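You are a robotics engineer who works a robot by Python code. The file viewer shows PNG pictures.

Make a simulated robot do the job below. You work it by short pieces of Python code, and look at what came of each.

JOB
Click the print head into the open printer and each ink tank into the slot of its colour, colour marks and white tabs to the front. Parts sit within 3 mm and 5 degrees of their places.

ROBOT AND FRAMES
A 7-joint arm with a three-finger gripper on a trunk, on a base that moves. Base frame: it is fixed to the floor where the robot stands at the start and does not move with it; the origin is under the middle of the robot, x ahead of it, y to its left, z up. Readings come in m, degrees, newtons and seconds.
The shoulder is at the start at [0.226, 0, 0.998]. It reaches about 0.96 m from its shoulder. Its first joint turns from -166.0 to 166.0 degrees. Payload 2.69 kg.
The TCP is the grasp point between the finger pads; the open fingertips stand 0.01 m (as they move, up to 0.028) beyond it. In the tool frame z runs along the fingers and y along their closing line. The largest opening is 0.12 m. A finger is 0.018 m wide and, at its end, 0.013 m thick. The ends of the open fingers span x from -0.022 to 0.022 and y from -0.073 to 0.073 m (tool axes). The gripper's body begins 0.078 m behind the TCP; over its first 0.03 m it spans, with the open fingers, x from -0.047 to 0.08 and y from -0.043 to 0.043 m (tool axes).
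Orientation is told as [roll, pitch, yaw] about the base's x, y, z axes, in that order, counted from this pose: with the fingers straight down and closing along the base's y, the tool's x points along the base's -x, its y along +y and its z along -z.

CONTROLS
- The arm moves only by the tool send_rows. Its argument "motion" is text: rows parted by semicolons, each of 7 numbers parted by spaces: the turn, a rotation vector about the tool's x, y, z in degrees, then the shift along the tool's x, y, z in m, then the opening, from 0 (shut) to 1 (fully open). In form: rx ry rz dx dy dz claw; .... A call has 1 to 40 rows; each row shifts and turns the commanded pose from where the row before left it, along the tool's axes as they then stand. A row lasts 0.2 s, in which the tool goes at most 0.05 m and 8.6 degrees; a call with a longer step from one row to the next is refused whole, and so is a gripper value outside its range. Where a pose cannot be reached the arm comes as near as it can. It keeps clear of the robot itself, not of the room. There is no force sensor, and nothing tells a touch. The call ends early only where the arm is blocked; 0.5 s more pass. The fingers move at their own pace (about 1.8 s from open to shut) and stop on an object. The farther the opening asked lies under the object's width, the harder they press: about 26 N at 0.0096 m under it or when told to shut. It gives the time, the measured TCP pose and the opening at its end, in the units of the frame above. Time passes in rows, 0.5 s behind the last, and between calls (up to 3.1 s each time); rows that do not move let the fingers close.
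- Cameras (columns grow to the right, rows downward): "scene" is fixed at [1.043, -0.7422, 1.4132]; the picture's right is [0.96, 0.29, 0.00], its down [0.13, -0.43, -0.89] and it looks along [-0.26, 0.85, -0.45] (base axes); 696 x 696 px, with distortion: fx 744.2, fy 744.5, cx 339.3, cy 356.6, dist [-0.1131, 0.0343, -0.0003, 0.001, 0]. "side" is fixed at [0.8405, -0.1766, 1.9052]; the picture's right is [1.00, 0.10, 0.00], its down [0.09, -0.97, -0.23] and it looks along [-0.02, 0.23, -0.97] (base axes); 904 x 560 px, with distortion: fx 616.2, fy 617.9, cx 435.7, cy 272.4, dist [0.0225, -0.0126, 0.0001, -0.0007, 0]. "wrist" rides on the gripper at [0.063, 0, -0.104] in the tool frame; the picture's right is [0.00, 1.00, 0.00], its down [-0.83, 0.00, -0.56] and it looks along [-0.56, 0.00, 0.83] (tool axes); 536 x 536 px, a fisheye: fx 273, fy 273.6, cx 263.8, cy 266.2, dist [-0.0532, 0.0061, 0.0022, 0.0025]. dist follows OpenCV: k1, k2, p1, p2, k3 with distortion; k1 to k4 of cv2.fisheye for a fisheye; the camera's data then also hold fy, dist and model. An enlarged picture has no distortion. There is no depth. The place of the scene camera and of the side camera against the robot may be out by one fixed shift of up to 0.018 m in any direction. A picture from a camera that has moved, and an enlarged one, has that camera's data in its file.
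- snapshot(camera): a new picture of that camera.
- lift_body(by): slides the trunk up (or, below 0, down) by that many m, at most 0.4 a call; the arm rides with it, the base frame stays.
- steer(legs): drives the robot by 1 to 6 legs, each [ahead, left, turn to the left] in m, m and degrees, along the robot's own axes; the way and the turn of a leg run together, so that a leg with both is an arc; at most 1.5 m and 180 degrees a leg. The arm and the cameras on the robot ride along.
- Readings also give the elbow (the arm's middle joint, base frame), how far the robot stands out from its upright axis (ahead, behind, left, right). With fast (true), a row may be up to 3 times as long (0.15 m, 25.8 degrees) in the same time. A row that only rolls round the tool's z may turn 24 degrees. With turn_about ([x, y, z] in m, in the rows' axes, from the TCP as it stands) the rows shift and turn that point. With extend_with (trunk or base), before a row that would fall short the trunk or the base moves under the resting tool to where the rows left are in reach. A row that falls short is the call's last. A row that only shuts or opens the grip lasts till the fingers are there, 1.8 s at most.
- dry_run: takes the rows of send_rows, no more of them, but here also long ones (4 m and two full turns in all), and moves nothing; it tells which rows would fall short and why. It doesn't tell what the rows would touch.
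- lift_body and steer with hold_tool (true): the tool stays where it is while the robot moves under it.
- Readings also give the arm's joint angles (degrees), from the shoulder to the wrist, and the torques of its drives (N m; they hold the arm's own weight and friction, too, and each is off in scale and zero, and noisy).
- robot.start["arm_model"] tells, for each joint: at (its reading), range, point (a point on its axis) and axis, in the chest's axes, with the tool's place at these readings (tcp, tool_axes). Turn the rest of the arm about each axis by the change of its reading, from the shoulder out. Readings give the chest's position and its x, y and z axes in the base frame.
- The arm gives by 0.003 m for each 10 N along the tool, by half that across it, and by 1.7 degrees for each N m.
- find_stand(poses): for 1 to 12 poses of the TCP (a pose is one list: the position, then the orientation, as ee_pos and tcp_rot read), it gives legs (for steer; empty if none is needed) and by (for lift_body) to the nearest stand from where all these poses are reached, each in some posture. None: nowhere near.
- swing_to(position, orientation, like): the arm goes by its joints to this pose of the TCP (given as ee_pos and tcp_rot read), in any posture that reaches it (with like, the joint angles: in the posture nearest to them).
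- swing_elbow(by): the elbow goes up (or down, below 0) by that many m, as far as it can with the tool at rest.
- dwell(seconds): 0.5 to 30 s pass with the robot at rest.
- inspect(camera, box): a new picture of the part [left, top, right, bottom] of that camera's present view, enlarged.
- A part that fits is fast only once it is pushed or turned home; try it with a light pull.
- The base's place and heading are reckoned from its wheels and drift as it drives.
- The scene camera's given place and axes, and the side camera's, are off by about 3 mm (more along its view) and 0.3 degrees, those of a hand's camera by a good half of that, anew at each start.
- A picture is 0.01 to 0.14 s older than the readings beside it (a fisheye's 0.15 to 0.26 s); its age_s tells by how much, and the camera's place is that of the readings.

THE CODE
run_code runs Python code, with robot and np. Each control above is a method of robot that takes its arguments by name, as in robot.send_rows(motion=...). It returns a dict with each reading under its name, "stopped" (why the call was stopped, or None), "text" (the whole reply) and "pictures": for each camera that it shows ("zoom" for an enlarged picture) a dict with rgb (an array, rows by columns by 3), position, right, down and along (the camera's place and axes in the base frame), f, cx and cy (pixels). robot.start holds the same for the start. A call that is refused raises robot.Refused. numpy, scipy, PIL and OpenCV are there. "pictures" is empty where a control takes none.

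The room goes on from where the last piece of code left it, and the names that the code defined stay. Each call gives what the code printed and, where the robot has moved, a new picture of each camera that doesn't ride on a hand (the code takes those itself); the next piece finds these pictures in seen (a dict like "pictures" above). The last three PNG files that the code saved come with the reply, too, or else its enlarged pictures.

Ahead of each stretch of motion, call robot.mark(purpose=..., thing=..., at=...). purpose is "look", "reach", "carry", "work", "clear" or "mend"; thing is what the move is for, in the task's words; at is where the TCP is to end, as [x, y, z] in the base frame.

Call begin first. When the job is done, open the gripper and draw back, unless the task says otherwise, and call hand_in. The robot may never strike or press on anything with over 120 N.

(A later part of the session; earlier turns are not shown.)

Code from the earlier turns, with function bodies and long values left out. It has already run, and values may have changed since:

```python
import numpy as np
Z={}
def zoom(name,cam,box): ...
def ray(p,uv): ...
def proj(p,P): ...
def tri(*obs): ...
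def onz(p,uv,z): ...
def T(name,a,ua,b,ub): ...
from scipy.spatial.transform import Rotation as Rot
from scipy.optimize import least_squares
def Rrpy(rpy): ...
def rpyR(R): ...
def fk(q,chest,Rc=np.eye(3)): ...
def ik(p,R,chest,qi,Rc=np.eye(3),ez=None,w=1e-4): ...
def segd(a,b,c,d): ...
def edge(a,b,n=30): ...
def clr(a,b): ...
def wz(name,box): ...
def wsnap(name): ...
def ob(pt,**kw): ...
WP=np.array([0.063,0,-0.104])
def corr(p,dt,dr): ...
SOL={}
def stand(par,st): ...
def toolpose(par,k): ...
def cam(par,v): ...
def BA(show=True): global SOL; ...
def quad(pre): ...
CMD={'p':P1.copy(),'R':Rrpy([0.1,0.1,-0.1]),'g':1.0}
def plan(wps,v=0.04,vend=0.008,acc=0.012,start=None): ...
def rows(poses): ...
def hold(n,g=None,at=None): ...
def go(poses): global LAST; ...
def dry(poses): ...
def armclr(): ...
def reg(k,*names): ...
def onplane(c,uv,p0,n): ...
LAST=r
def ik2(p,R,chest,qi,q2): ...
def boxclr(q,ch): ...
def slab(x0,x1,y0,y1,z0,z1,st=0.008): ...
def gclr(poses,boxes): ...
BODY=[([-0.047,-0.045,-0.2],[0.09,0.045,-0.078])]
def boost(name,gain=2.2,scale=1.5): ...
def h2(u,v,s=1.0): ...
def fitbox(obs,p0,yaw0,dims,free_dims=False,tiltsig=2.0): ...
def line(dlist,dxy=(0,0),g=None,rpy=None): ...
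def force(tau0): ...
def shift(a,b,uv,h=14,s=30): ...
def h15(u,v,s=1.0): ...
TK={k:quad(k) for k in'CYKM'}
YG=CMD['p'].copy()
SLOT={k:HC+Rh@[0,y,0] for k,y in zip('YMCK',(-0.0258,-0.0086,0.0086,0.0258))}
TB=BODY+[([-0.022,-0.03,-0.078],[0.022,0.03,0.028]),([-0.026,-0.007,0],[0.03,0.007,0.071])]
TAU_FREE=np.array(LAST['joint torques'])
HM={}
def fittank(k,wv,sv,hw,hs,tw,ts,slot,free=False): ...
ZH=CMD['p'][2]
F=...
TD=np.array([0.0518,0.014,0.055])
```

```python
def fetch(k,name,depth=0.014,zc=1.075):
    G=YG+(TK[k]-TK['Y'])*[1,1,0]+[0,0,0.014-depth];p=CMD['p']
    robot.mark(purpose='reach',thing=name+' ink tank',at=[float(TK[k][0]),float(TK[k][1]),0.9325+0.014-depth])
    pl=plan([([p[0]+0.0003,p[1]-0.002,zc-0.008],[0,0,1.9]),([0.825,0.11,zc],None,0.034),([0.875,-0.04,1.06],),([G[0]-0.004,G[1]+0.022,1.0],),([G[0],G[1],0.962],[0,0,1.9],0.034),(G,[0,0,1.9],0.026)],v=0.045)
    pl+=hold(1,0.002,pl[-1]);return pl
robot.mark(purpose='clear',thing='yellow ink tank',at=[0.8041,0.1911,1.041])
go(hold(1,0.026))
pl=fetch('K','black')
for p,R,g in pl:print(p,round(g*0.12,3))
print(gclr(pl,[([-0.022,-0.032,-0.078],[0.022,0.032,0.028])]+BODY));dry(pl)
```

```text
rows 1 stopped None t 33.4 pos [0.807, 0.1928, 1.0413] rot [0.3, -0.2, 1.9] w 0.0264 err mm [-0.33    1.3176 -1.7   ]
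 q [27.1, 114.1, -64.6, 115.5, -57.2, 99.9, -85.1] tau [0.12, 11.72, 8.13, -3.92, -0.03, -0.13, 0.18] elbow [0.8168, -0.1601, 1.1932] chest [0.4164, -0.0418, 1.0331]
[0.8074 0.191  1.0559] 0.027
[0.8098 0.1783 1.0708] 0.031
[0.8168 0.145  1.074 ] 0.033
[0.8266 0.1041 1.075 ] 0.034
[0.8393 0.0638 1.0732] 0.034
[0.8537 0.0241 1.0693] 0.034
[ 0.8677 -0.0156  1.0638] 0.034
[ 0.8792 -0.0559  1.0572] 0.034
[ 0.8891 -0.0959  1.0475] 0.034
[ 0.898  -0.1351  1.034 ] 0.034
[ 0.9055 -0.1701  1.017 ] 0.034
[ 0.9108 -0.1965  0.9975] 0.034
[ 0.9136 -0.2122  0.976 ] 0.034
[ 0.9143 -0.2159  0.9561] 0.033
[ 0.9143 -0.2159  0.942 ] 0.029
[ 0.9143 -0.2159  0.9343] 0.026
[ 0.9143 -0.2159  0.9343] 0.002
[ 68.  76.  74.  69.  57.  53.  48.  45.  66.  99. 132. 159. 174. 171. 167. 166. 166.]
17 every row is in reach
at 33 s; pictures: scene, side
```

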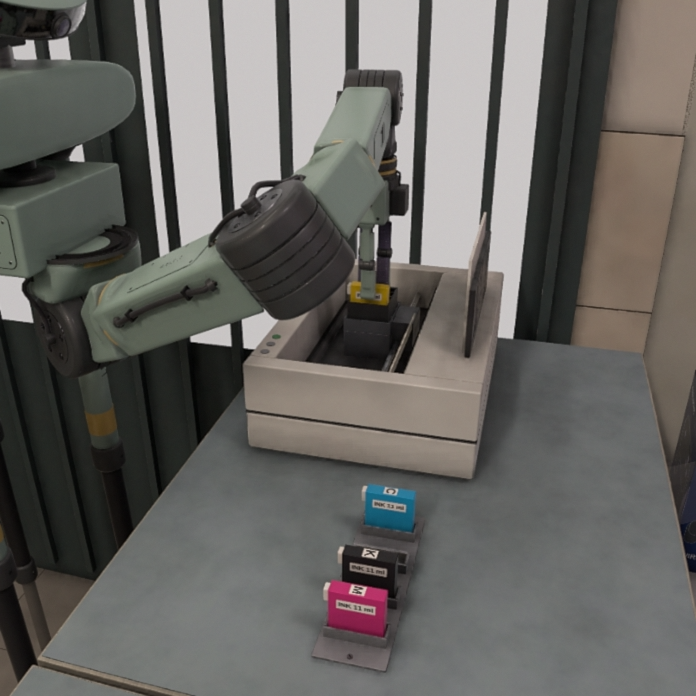

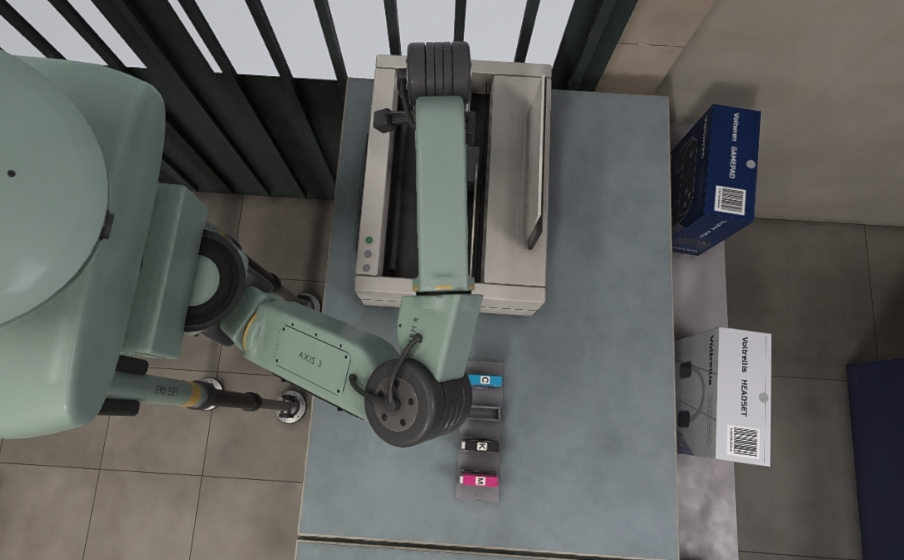

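```python
def fetch(k,name,depth=0.014,up=0.022,zc=1.078):
    G=YG+(TK[k]-TK['Y'])*[1,1,0]+[-0.0005,0,0.014-depth];p=CMD['p']
    robot.mark(purpose='reach',thing=name+' ink tank',at=[float(TK[k][0]),float(TK[k][1]),0.9325+0.014-depth])
    a=line([up*400,up*600]);st={'p':a[-1][0],'R':a[-1][1],'g':a[-1][2]}
    pl=a+plan([([p[0]+0.003,p[1]-0.02,max(zc,st['p'][2]+0.006)],[0,0,1.9]),([0.825,0.11,max(zc,st['p'][2]+0.006)],None,0.034),([0.875,-0.04,1.06],),([G[0]-0.004,G[1]+0.022,1.005],),([G[0],G[1],0.968],[0,0,1.9],0.034),(G,[0,0,1.9],0.026)],v=0.045,start=st)
    pl+=hold(1,0.002,pl[-1]);return pl
go(fetch('K','black'))
wz('w15',[195,150,335,290]);zoom('sc15','scene',[290,470,450,630]);zoom('sc15h','scene',[315,245,431,361]);boost('w15',1.6,1.5)
```

```text
rows 18 stopped None t 37.9 pos [0.9114, -0.2141, 0.9305] rot [0.2, 0.1, 2.0] w 0.0148 err mm [-2.3732  1.7858 -3.8   ]
 q [82.3, 101.5, -76.8, 113.9, -73.8, 97.0, -148.1] tau [-0.28, 14.7, 9.36, -2.17, 0.03, 0.02, 0.17] elbow [0.5993, -0.3857, 1.1145] chest [0.4164, -0.0418, 1.0321]
w15 {'position': array([ 0.8481, -0.2182,  1.0343]), 'right': array([-0.0388,  0.9992,  0.0055]), 'down': array([0.8314, 0.0292, 0.555 ]), 'along': array([ 0.5544,  0.026 , -0.8318]), 'f': 943.0, 'cx': 262.9, 'cy': 447.6, 'age_s': 0.199}
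sc15 (696, 696, 3) {'position': array([ 1.043 , -0.7422,  1.4132]), 'right': array([0.9566, 0.2914, 0.    ]), 'down': array([ 0.1315, -0.4315, -0.8925]), 'along': array([-0.2601,  0.8538, -0.451 ]), 'f': 3149.2, 'cx': 216.0, 'cy': -481.1, 'age_s': 0.089}
sc15h (696, 696, 3) {'position': array([ 1.043 , -0.7422,  1.4132]), 'right': array([0.9566, 0.2914, 0.    ]), 'down': array([ 0.1315, -0.4315, -0.8925]), 'along': array([-0.2601,  0.8538, -0.451 ]), 'f': 4448.7, 'cx': 145.8, 'cy': 669.5, 'age_s': 0.089}
at 38 s; pictures: scene, side, sc15.png, sc15h.png, w15.png
```

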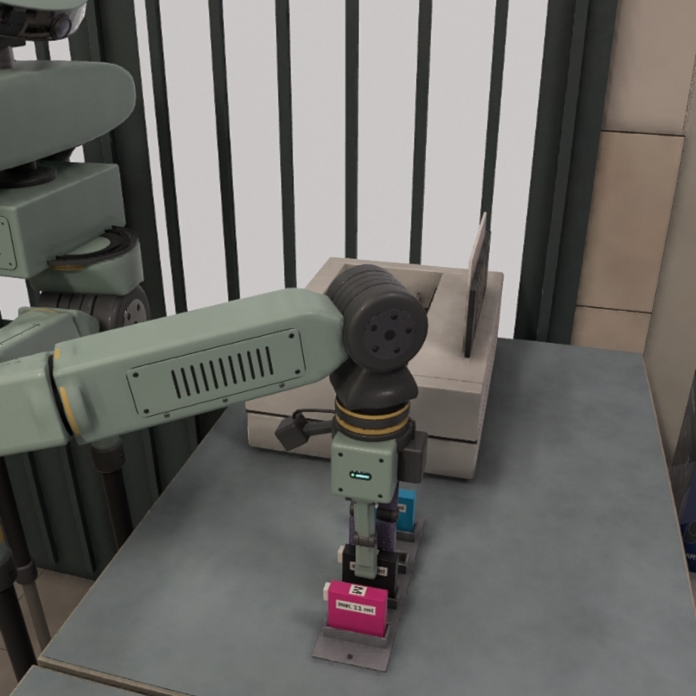

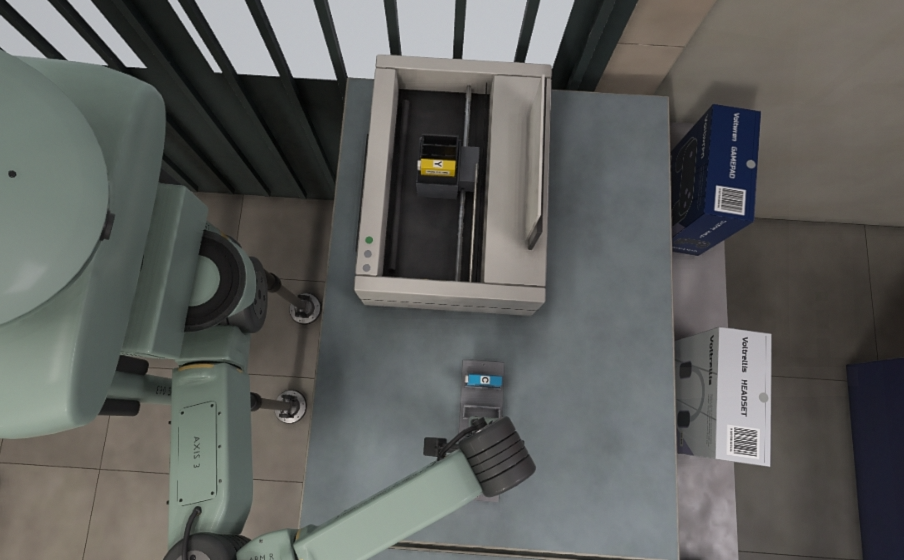

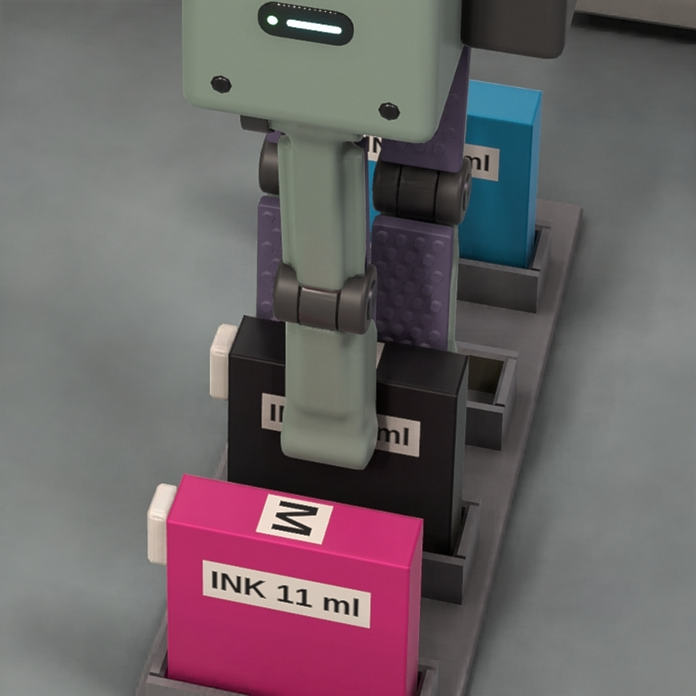

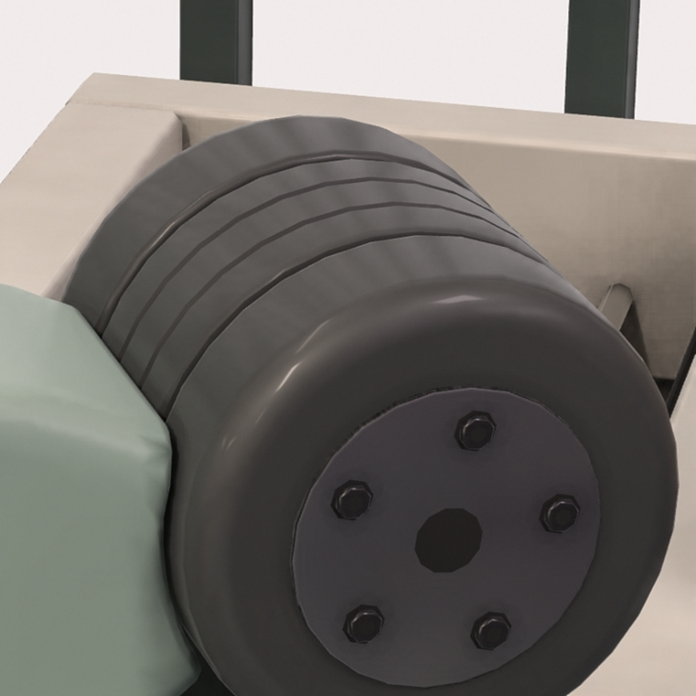

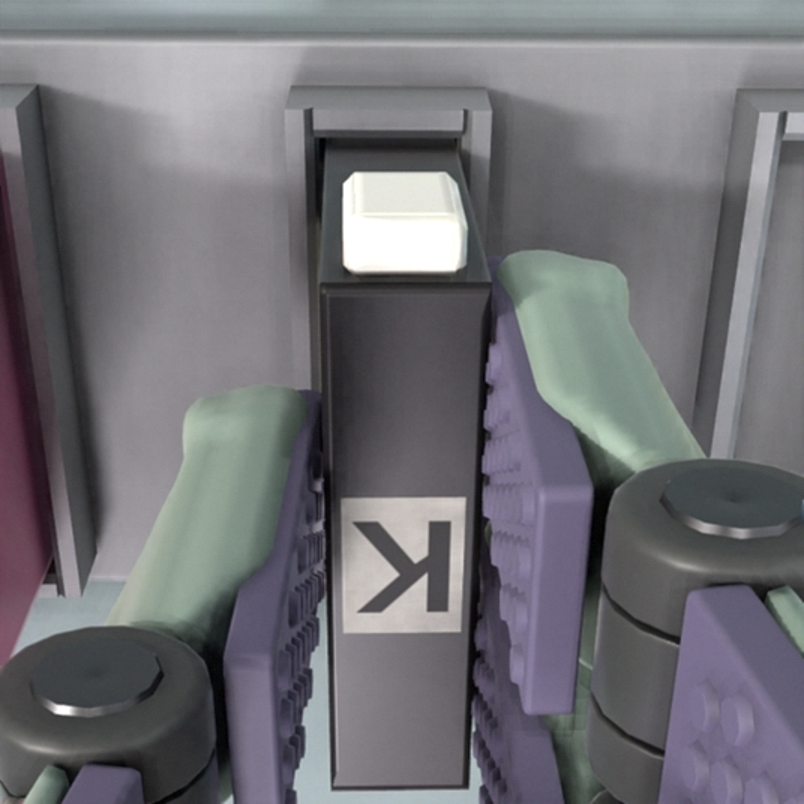

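```python
def inhand(v,cs,sc):
    e=SOL['wrist'];Q=Rot.from_rotvec(e[3:]).as_matrix();c=dict(Z[v]);s,c_=0.5559,0.8312
    c['position']=WP+e[:3];c['right']=Q@[0,1,0];c['down']=Q@[-c_,0,-s];c['along']=Q@[-s,0,c_]
    uv=(np.array(cs,float)+0.5)/sc-0.5
    def f(x):
        R=Rot.from_euler('yz',x[3:5],degrees=True).as_matrix()
        P=np.array([[1,-1,0],[1,1,0],[-1,-1,0],[-1,1,0]])*TD/2@R.T+x[:3]
        return list((proj(c,P)-uv).ravel())+[x[3]/0.3]
    s=least_squares(f,[0,0,0.014,0,0],x_scale=[.001]*3+[1,1]);print(v,'top centre in tool mm',s.x[:3]*1000,'pitch,yaw',s.x[3:],'res',np.abs(s.fun).max().round(1));return s.x
IY=inhand('w10',[(419,174),(654,175),(437,867),(625,868)],2)
IK_=inhand('w15',[(318,284),(492,285),(331,790),(470,791)],1.5)
YN=np.array([0.8069,0.1911,1.083])   # commanded pose that centres the yellow tank, foot 11.5 mm over the head
def hoverpose(k,I,gap):
    d=I[:3]-IY[:3]
    return YN+(SLOT[k]-SLOT['Y'])+np.array([d[0],-d[1],d[2]])+[0,0,gap-0.0115]
def carry(k,name,I,gap=0.007,zc=1.113):
    g=CMD['p'];Hh=hoverpose(k,I,gap);zc=zc+I[2]-IY[2];print('hover',Hh)
    robot.mark(purpose='carry',thing=name+' ink tank',at=[float(SLOT[k][0]),float(SLOT[k][1]),1.04])
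    return plan([([g[0],g[1],g[2]+0.035],[0,0,1.9]),([g[0]-0.006,g[1]+0.014,1.025],),([0.872,max(-0.06,g[1]+0.075),1.088],),([0.822,0.11,zc+0.003],),([Hh[0]+0.0005,Hh[1]-0.012,zc],),(Hh,[0.2,0,2.0])],v=0.045)
pl=carry('K','black',IK_)
for p,R,g in pl:print(p)
print(gclr(pl,TB));dry(pl)
```

```text
w10 top centre in tool mm [ 0.6349  0.6419 13.4338] pitch,yaw [-0.009  0.15 ] res 0.1
w15 top centre in tool mm [-0.8169  0.9034 10.7113] pitch,yaw [-0.0063  0.1368] res 0.1
hover [0.8038 0.2424 1.0758]
[ 0.9138 -0.2159  0.9483]
[ 0.9137 -0.2157  0.9742]
[ 0.9103 -0.208   1.011 ]
[ 0.9018 -0.1815  1.0449]
[ 0.8922 -0.1422  1.0643]
[ 0.8823 -0.1006  1.0778]
[ 0.8715 -0.0583  1.0884]
[ 0.8588 -0.0162  1.0977]
[0.845  0.0258 1.1057]
[0.832  0.0684 1.1112]
[0.8216 0.112  1.1133]
[0.8142 0.155  1.113 ]
[0.8087 0.1917 1.1123]
[0.8051 0.2214 1.1111]
[0.804  0.2373 1.0991]
[0.8039 0.241  1.084 ]
[0.8038 0.2424 1.0758]
[169. 176. 172. 149. 117.  90.  54.  39.  47.  59.  66.  70.  73.  72.  63.  55.  51.]
17 every row is in reach
at 38 s; pictures: scene, side
```

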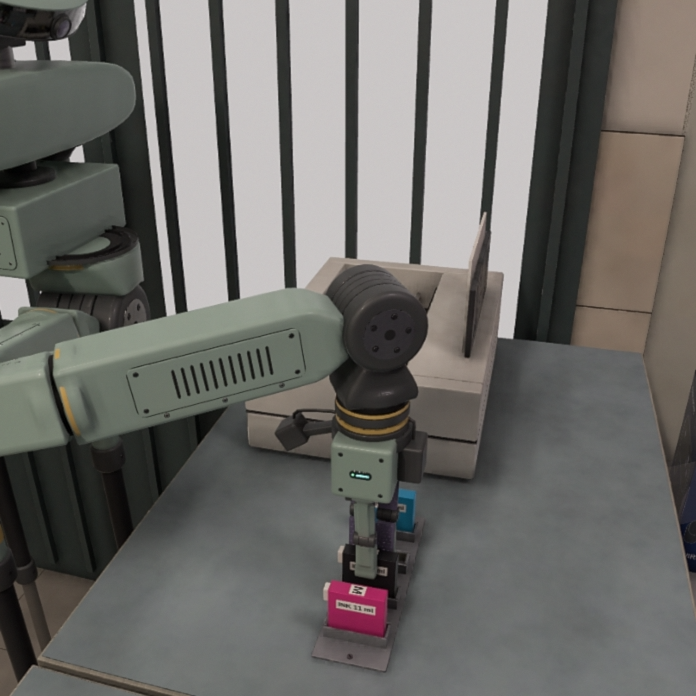

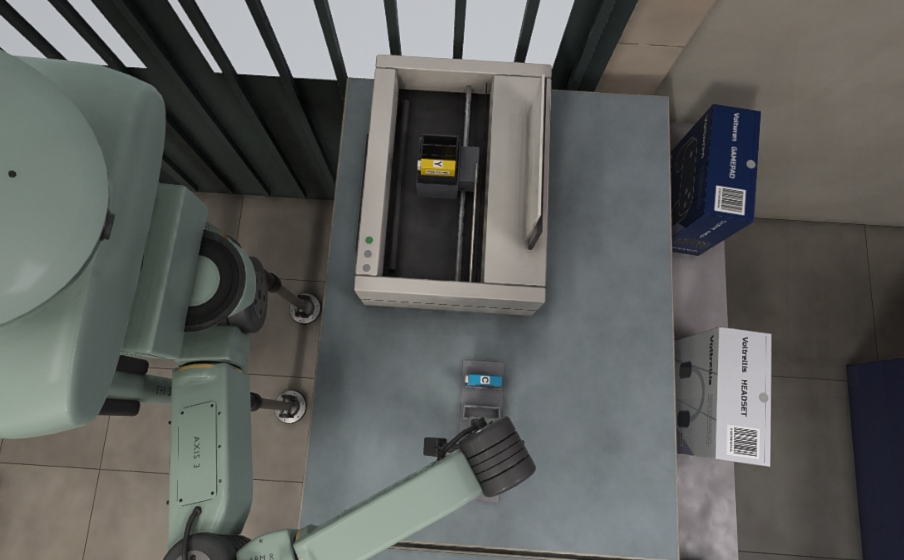

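```python
go(pl);TAU_FREE=np.array(LAST['joint torques'])
wz('w16',[175,140,315,280]);zoom('sc16','scene',[315,230,431,346]);reg('p16','w16','sc16');boost('w16',2.0,2);boost('sc16',2.2,2)
```

```text
rows 17 stopped None t 41.8 pos [0.8017, 0.2451, 1.0748] rot [0.2, 0.1, 2.0] w 0.0139 err mm [-2.1454  2.6863 -0.9775]
 q [16.8, 116.6, -65.4, 106.2, -56.7, 103.2, -82.7] tau [-0.21, 13.51, 7.82, -4.47, -0.05, 0.01, 0.12] elbow [0.8251, -0.1012, 1.206] chest [0.4163, -0.0418, 1.0327]
w16 {'position': array([0.7367, 0.2419, 1.1781]), 'right': array([-0.0392,  0.9992,  0.0039]), 'down': array([0.832 , 0.0305, 0.554 ]), 'along': array([ 0.5534,  0.0249, -0.8325]), 'f': 922.9, 'cx': 343.9, 'cy': 487.2, 'age_s': 0.209}
sc16 (696, 696, 3) {'position': array([ 1.043 , -0.7422,  1.4132]), 'right': array([0.9566, 0.2914, 0.    ]), 'down': array([ 0.1315, -0.4315, -0.8925]), 'along': array([-0.2601,  0.8538, -0.451 ]), 'f': 4442.1, 'cx': 145.9, 'cy': 759.0, 'age_s': 0.099}
at 42 s; pictures: scene, side, w16.png, sc16.png
```

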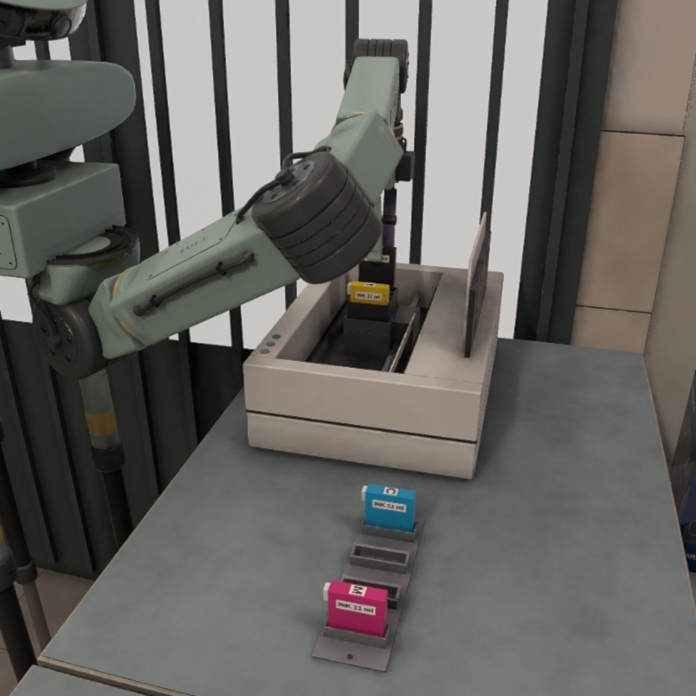

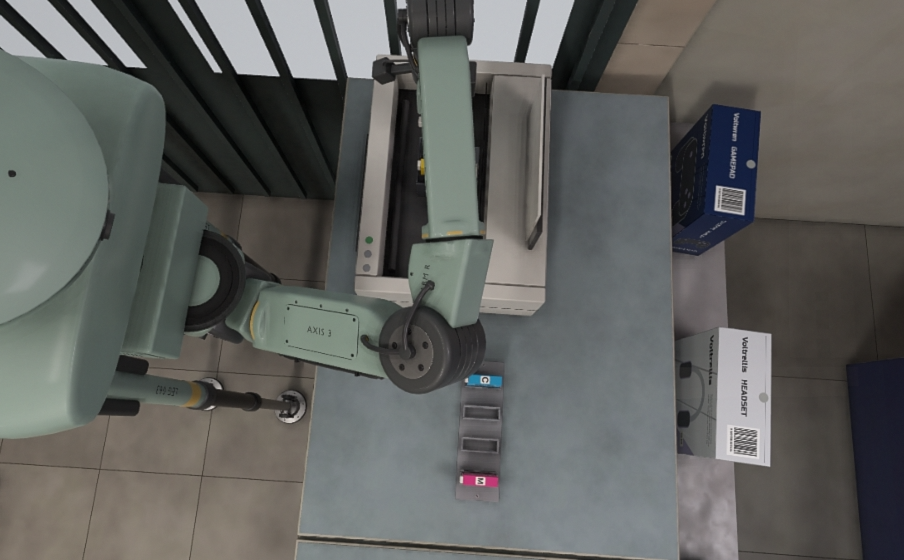

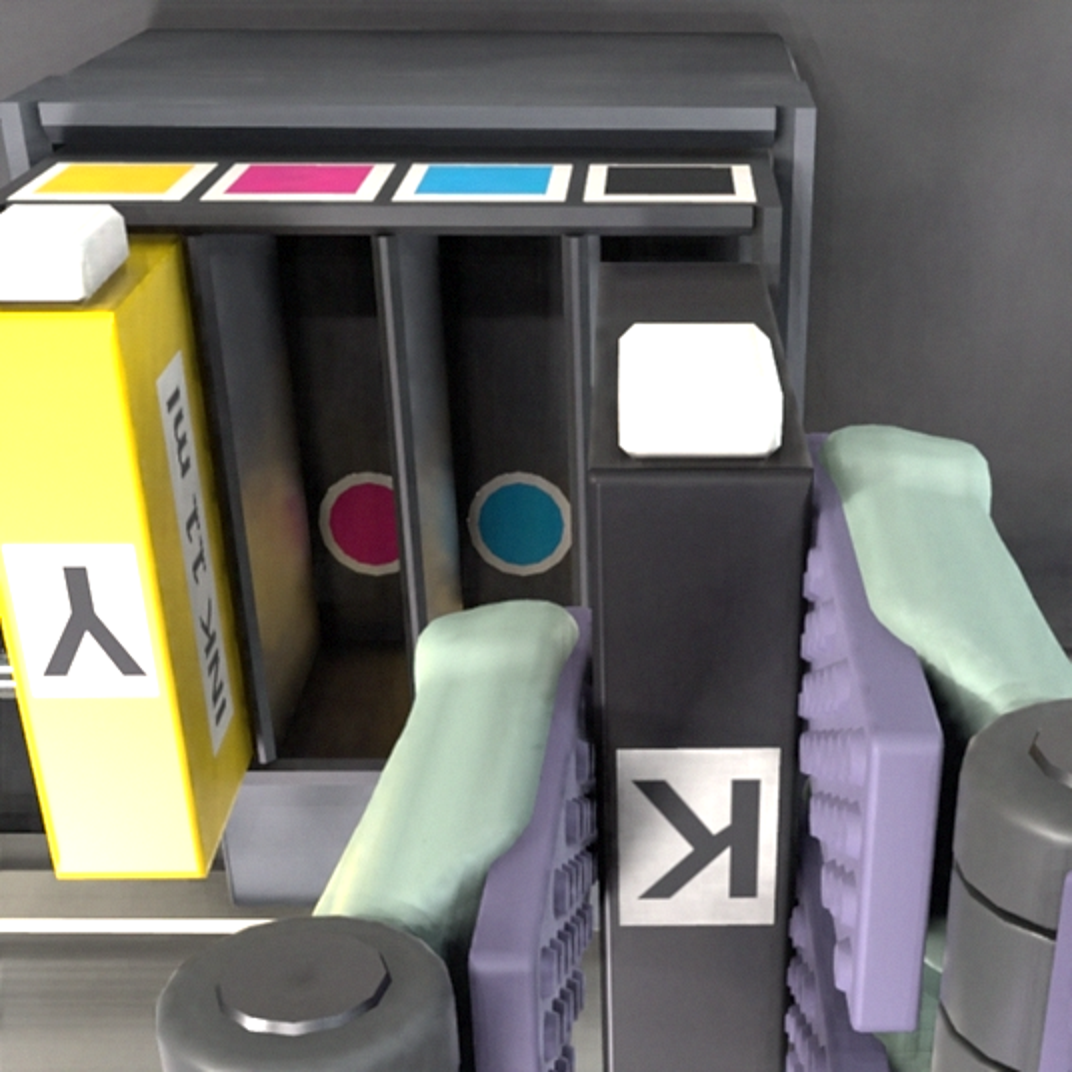

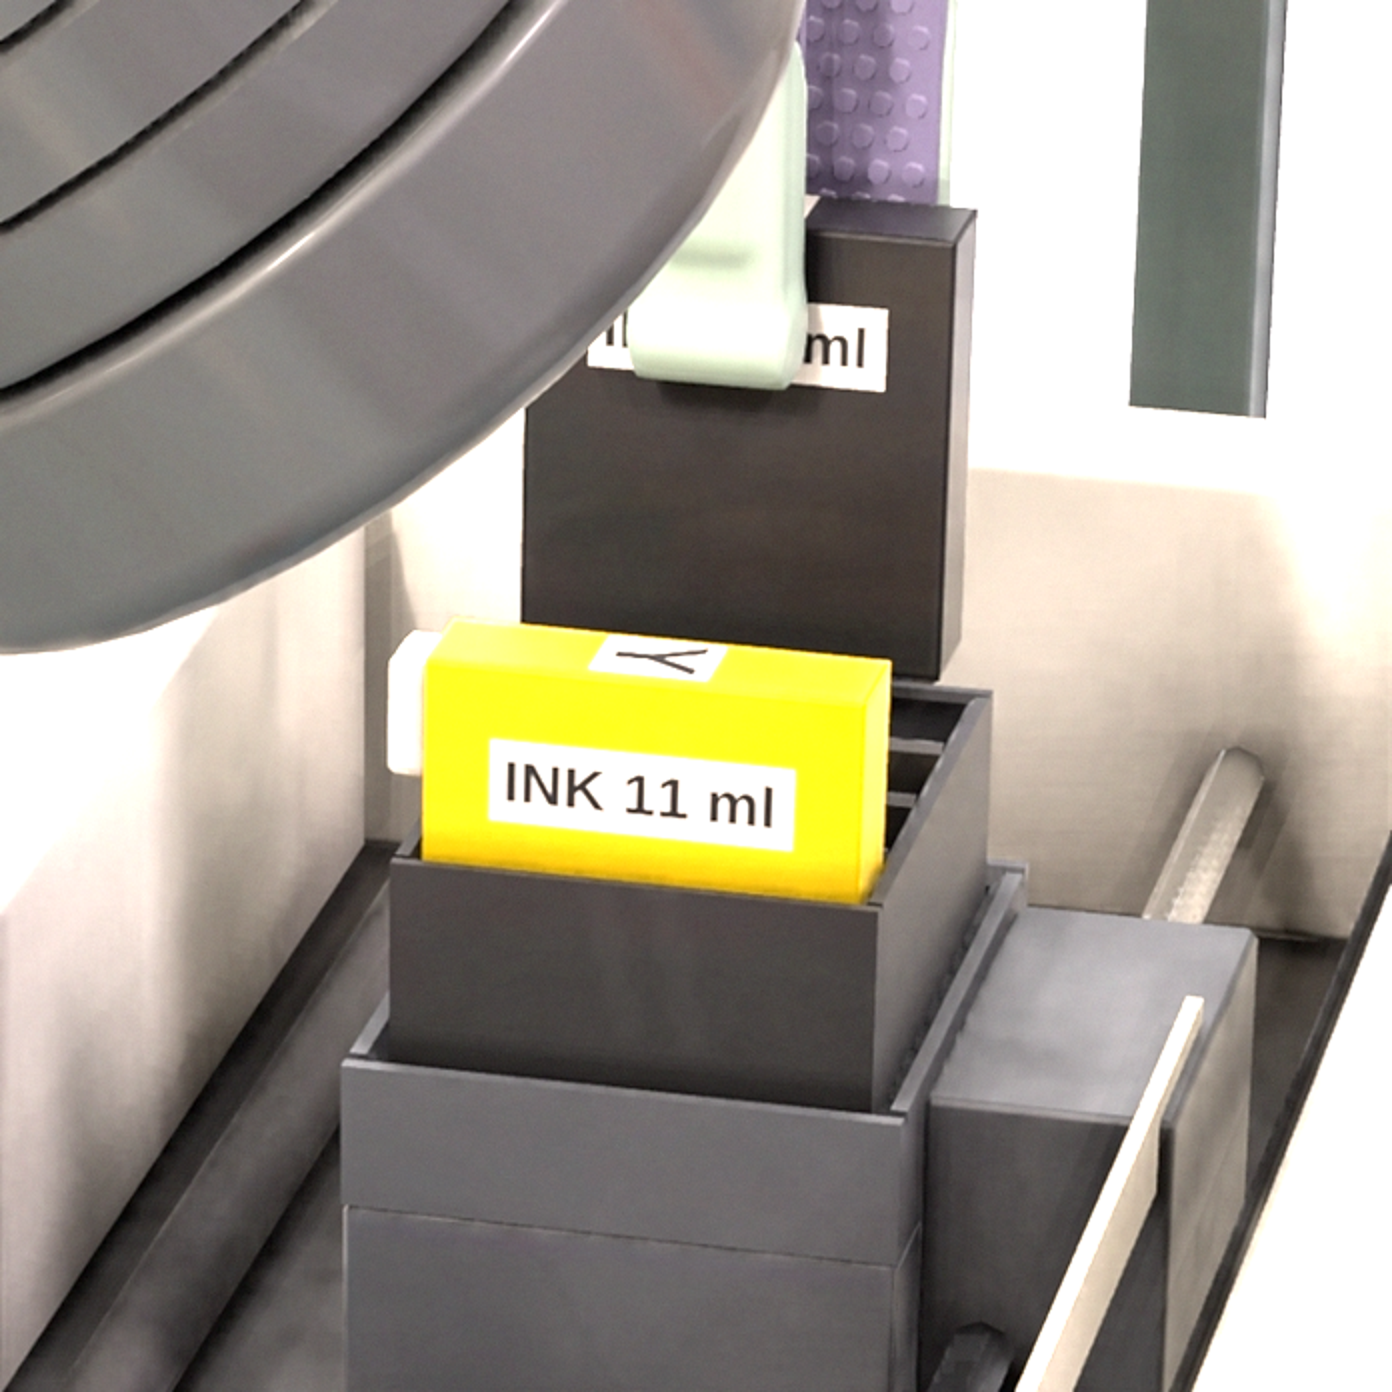

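```python
for n in HM:
    if n not in('nf','ff','nb','fb'):HM[n][1]+=0.0003
x,dB=fittank('p16','w16','sc16',dict(Y1=(181,200),M0=(200,200),M1=(374,201),C0=(392,201),C1=(566,202),K0=(584,202),K1=(756,202),D1=(196,235),D2=(383,235),D3=(575,236),ff=(780,207)),
 dict(nf=(390,864),nb=(877,915),fb=(992,691)),
 {(-1,-1,0):(587,474),(-1,1,0):(814,474),(-1,-1,1):(599,263),(-1,1,1):(761,264)},
 {(1,-1,0):(955,243),(1,1,0):(976,209),(1,-1,1):(940,681),(1,1,1):(961,640)},'K')
```

```text
res max 3.1 pose corr [-0.6669 -1.3015  1.2541  4.7536 -6.257  -0.2649] dims [0.0518 0.014  0.055 ] rpy [-1.1931  0.02    0.961 ]
top-slot mm [-0.1232  1.6737 62.2479] bottom-slot mm [-0.1232  0.5284  7.2671]
at 42 s; pictures: none, as the robot has not moved
```

```python
robot.mark(purpose='work',thing='black ink tank',at=[0.8025,0.2427,1.037])
ZH=CMD['p'][2]
go(line([-2,-3,-4,-4],(0.1,-1.6),rpy=[1.0,0,2.0]));F=force(TAU_FREE)
if F[2]>-6:
    go(line([-7,-7,-6,-5,-4,-2,-2]));F=force(TAU_FREE)
    zoom('sc17','scene',[315,245,431,361]);wz('w17',[175,140,315,280]);reg('p17','w17','sc17')
    go(line([5,4.5]));F=force(TAU_FREE)
    zoom('sc18','scene',[315,245,431,361]);wz('w18',[175,140,315,280]);reg('p18','w18','sc18')
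    print('tank px',shift('sc17','sc18',(478,178)),'head',shift('sc17','sc18',(438,368)))
    boost('w18',2.0,2);boost('sc18',2.2,2)
```

```text
rows 4 stopped None t 43.1 pos [0.8012, 0.2412, 1.0604] rot [1.2, -0.1, 2.0] w 0.0139 err mm [-2.7454  0.3863 -2.3775]
 q [18.1, 115.1, -65.6, 108.6, -58.0, 101.4, -82.4] tau [-0.17, 12.96, 7.86, -4.31, -0.17, 0.29, 0.21] elbow [0.8301, -0.1113, 1.1996] chest [0.4163, -0.0417, 1.0326]
force by tool N [-0.  -0.4 -0.6]
rows 7 stopped None t 44.7 pos [0.8021, 0.2416, 1.0369] rot [1.2, -0.2, 2.0] w 0.0139 err mm [-1.8454  0.7863  7.1225]
 q [18.3, 113.3, -67.6, 111.3, -60.0, 99.3, -81.7] tau [0.68, 8.95, 1.55, -0.24, -0.45, 0.25, 0.09] elbow [0.8357, -0.1159, 1.188] chest [0.4155, -0.0415, 1.0323]
force by tool N [  0.1  -1.7 -20.5]
sc17 (696, 696, 3) {'position': array([ 1.043 , -0.7422,  1.4132]), 'right': array([0.9566, 0.2914, 0.    ]), 'down': array([ 0.1315, -0.4315, -0.8925]), 'along': array([-0.2601,  0.8538, -0.451 ]), 'f': 4448.7, 'cx': 145.8, 'cy': 669.5, 'age_s': 0.078}
w17 {'position': array([0.7382, 0.2361, 1.1406]), 'right': array([-0.0409,  0.9989,  0.0219]), 'down': array([0.8291, 0.0217, 0.5586]), 'along': array([ 0.5575,  0.041 , -0.8292]), 'f': 922.9, 'cx': 343.9, 'cy': 487.2, 'age_s': 0.188}
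rows 2 stopped None t 45.3 pos [0.8023, 0.2419, 1.0371] rot [0.9, 0.1, 2.0] w 0.0139 err mm [-1.6454  1.0863 -2.1775]
 q [18.2, 113.4, -67.6, 111.0, -59.7, 99.6, -81.7] tau [0.91, 13.96, 9.18, -4.87, -0.72, 0.12, 0.19] elbow [0.8335, -0.1142, 1.1876] chest [0.416, -0.0403, 1.0325]
force by tool N [ 1.3 -1.6  3.9]
sc18 (696, 696, 3) {'position': array([ 1.043 , -0.7422,  1.4132]), 'right': array([0.9566, 0.2914, 0.    ]), 'down': array([ 0.1315, -0.4315, -0.8925]), 'along': array([-0.2601,  0.8538, -0.451 ]), 'f': 4448.7, 'cx': 145.8, 'cy': 669.5, 'age_s': 0.077}
w18 {'position': array([0.7393, 0.2371, 1.1416]), 'right': array([-0.0389,  0.999 ,  0.0189]), 'down': array([0.8321, 0.0219, 0.5541]), 'along': array([ 0.5531,  0.0373, -0.8323]), 'f': 922.9, 'cx': 343.9, 'cy': 487.2, 'age_s': 0.187}
tank px (array([1.0265, 0.0534]), 1.0) head (array([0.0479, 0.1425]), 0.99)
at 45 s; pictures: scene, side, w17.png, w18.png, sc18.png
```

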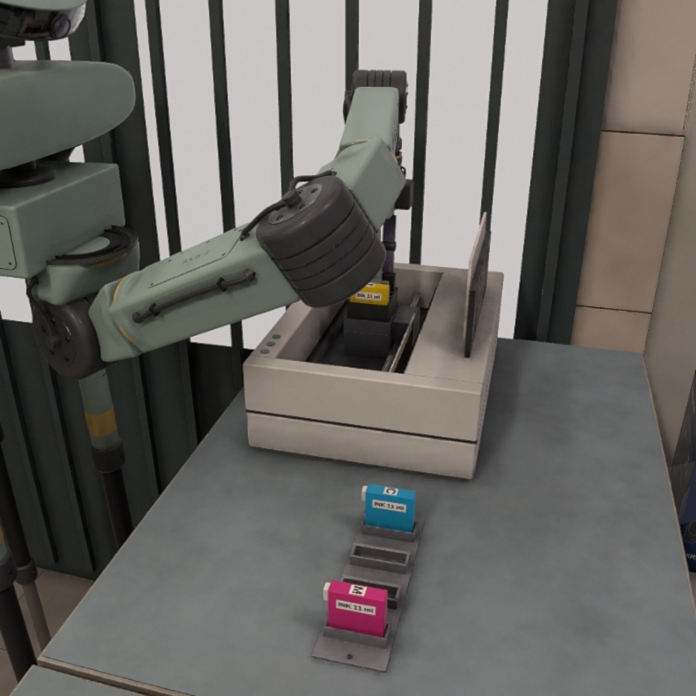

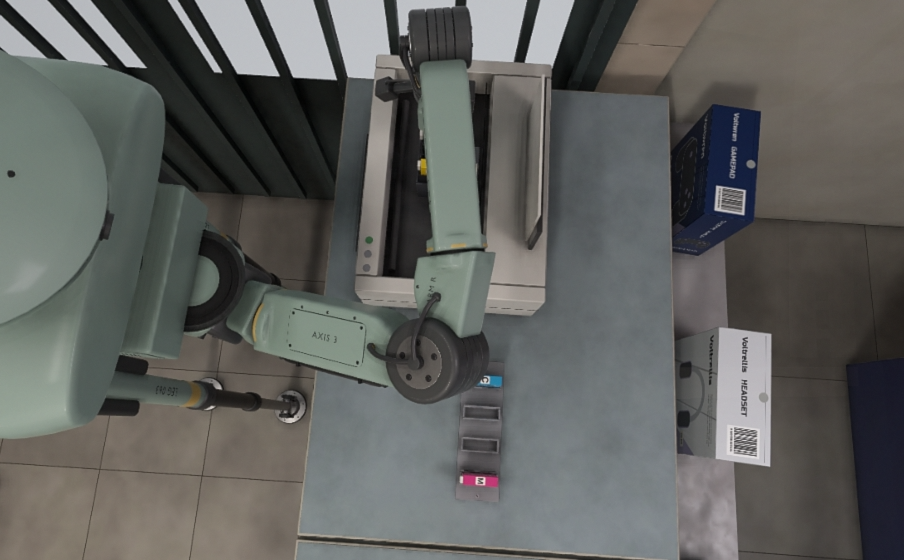

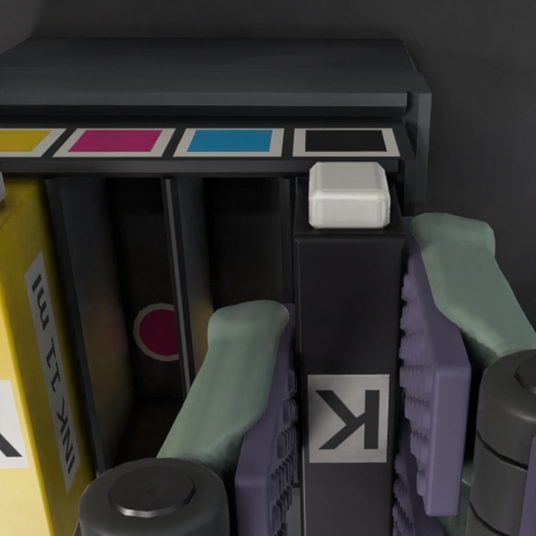

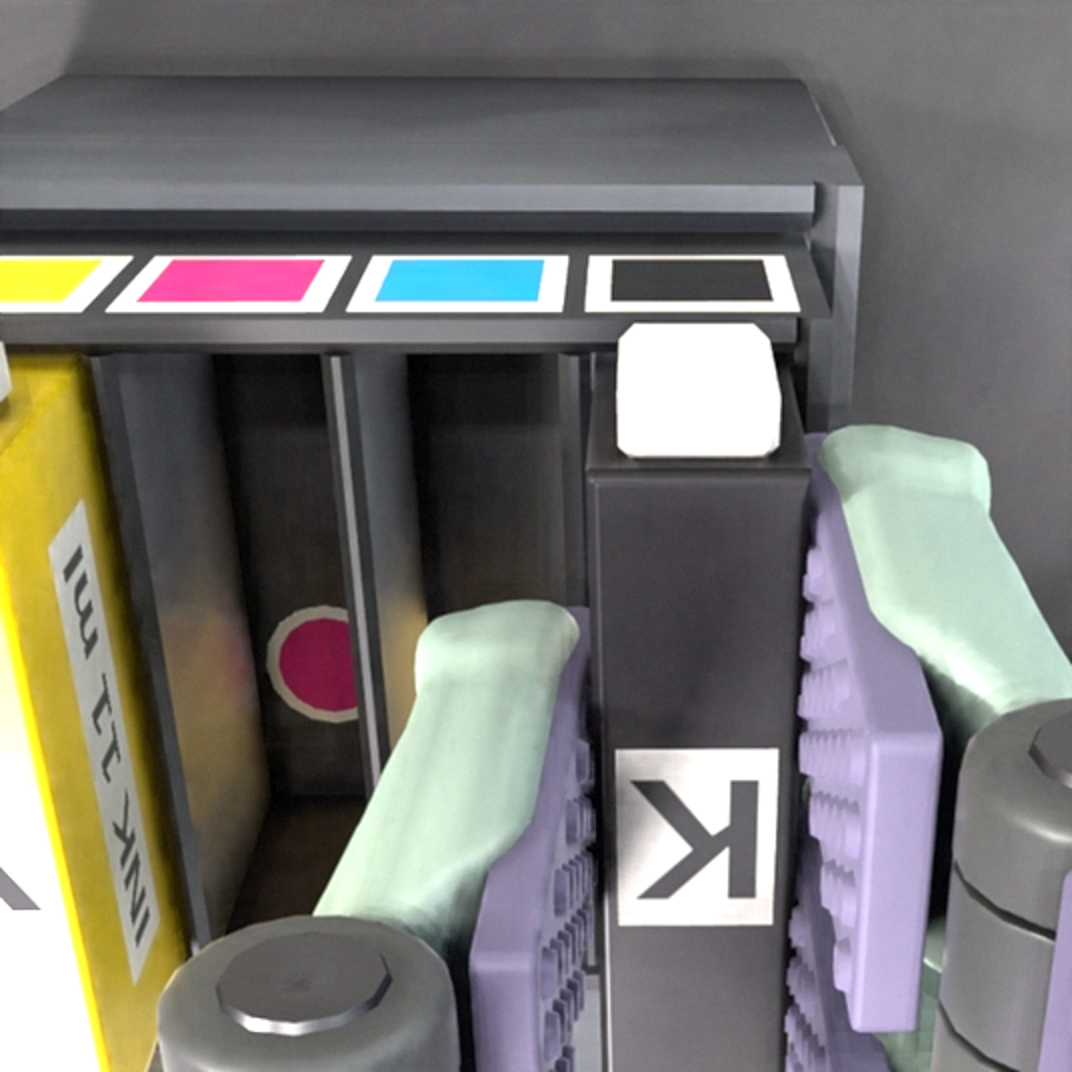

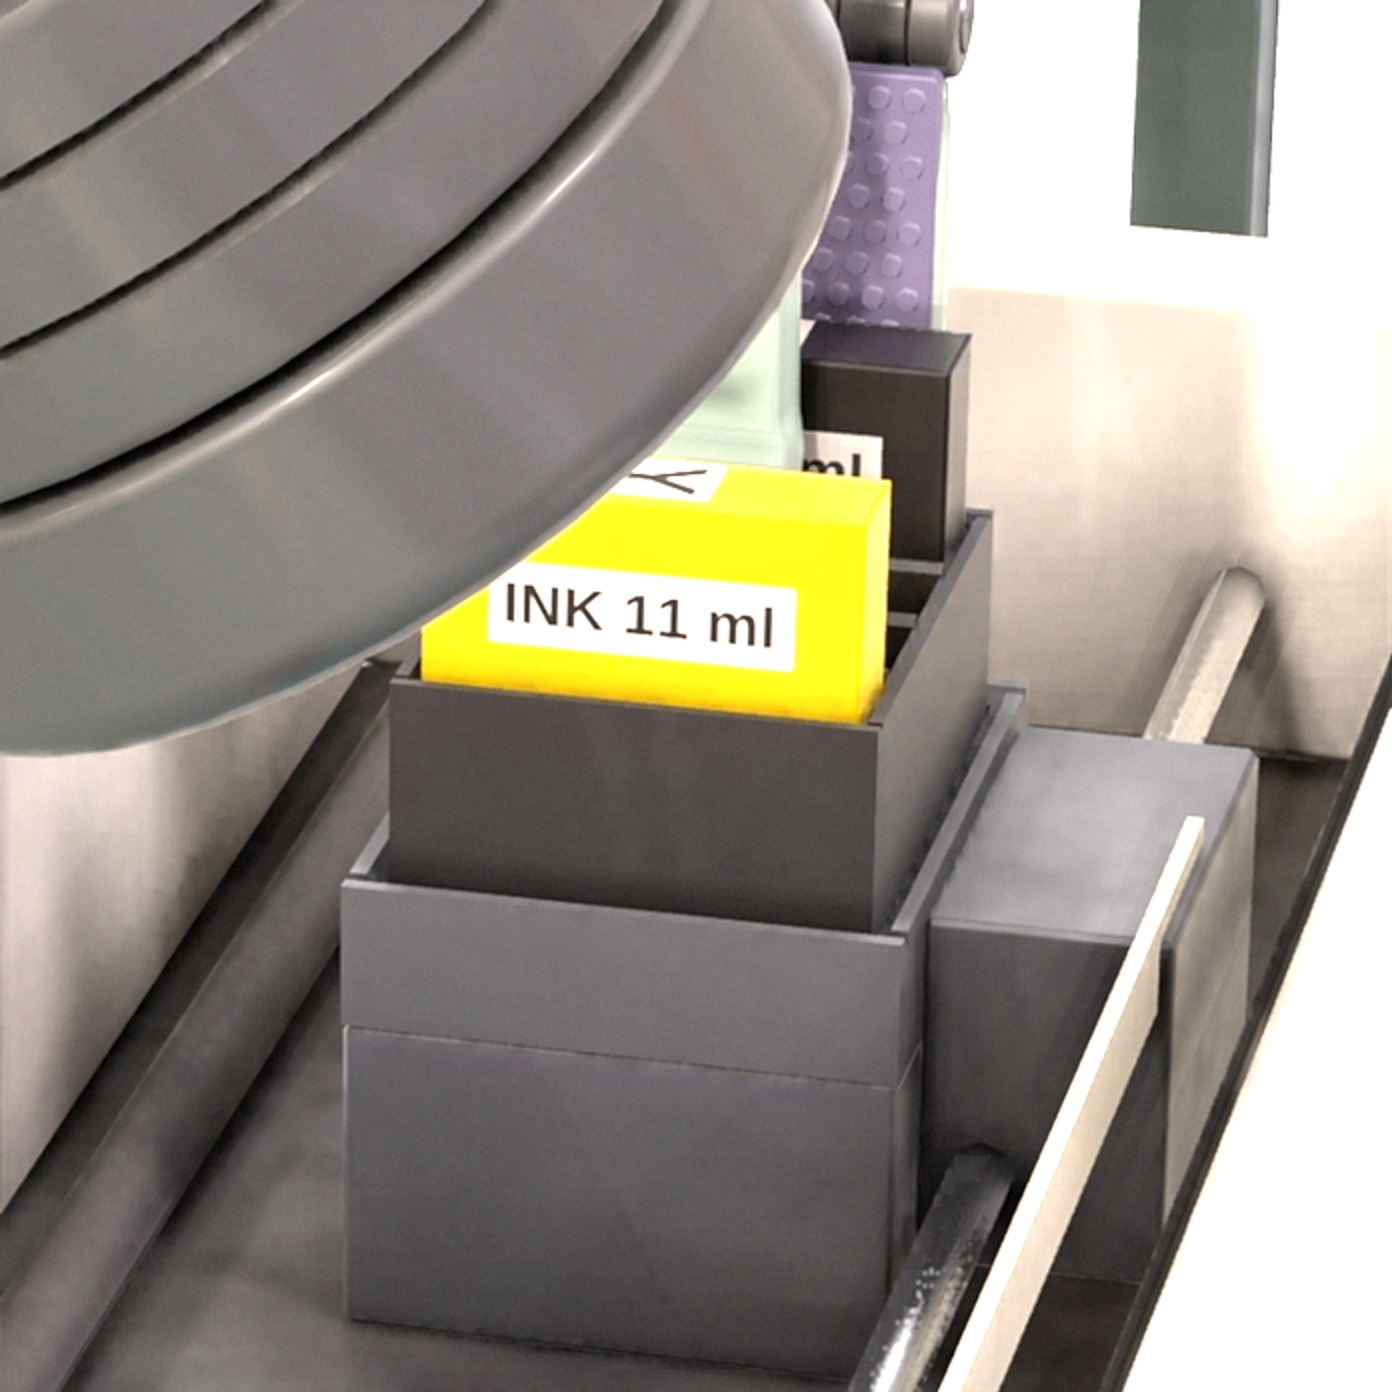

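```python
go(line([2]));F=force(TAU_FREE)
zoom('sc19','scene',[315,245,431,361])
print('tank px',shift('sc18','sc19',(478,178)),'head near',shift('sc18','sc19',(438,368)),'head far',shift('sc18','sc19',(495,257),10))
dz=shift('sc18','sc19',(478,178))[0][1]
if F[2]>5 and dz>-3:
    robot.mark(purpose='clear',thing='black ink tank',at=[0.8025,0.2427,1.04])
    go(hold(1,0.026))
    zoom('sc20','scene',[315,245,431,361]);wz('w20',[155,140,315,300])
    print('vs sc14: head near',shift('sc14','sc20',(438,368)),'head far',shift('sc14','sc20',(495,257),10),'yellow',shift('sc14','sc20',(432,262),10))
    boost('sc20',2.2,2);boost('w20',2,2)
```

```text
rows 1 stopped None t 45.7 pos [0.8024, 0.2419, 1.0373] rot [0.9, 0.2, 2.0] w 0.0139 err mm [-1.5454  1.0863 -3.9775]
 q [18.2, 113.4, -67.6, 111.0, -59.7, 99.6, -81.7] tau [0.59, 14.77, 10.39, -6.05, -0.89, 0.18, 0.12] elbow [0.8335, -0.1142, 1.1876] chest [0.4163, -0.0401, 1.0326]
force by tool N [ 2.1 -0.5  7.9]
sc19 (696, 696, 3) {'position': array([ 1.043 , -0.7422,  1.4132]), 'right': array([0.9566, 0.2914, 0.    ]), 'down': array([ 0.1315, -0.4315, -0.8925]), 'along': array([-0.2601,  0.8538, -0.451 ]), 'f': 4448.7, 'cx': 145.8, 'cy': 669.5, 'age_s': 0.076}
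tank px (array([ 0.2321, -0.5062]), 0.99) head near (array([-0.0767,  0.0913]), 0.99) head far (array([ 0.0363, -0.0746]), 1.0)
rows 1 stopped None t 46.3 pos [0.8028, 0.2419, 1.0396] rot [0.9, 0.2, 2.0] w 0.0264 err mm [-1.1454  1.0863 -1.6775]
 q [18.0, 113.5, -67.5, 110.4, -59.5, 100.0, -82.0] tau [-0.02, 13.45, 8.77, -3.43, -0.08, -0.1, 0.2] elbow [0.8361, -0.1135, 1.1902] chest [0.4162, -0.0403, 1.0329]
sc20 (696, 696, 3) {'position': array([ 1.043 , -0.7422,  1.4132]), 'right': array([0.9566, 0.2914, 0.    ]), 'down': array([ 0.1315, -0.4315, -0.8925]), 'along': array([-0.2601,  0.8538, -0.451 ]), 'f': 4448.7, 'cx': 145.8, 'cy': 669.5, 'age_s': 0.075}
w20 {'position': array([0.7405, 0.2385, 1.1445]), 'right': array([-0.0404,  0.9991,  0.0169]), 'down': array([0.833 , 0.0243, 0.5528]), 'along': array([ 0.5519,  0.0363, -0.8332]), 'f': 792.8, 'cx': 370.9, 'cy': 430.2, 'age_s': 0.185}
vs sc14: head near (array([ 0.3083, -1.144 ]), 0.98) head far (array([ 0.2233, -0.5092]), 0.96) yellow (array([ 0.0417, 13.4412]), 0.61)
at 46 s; pictures: scene, side, sc19.png, sc20.png, w20.png
```

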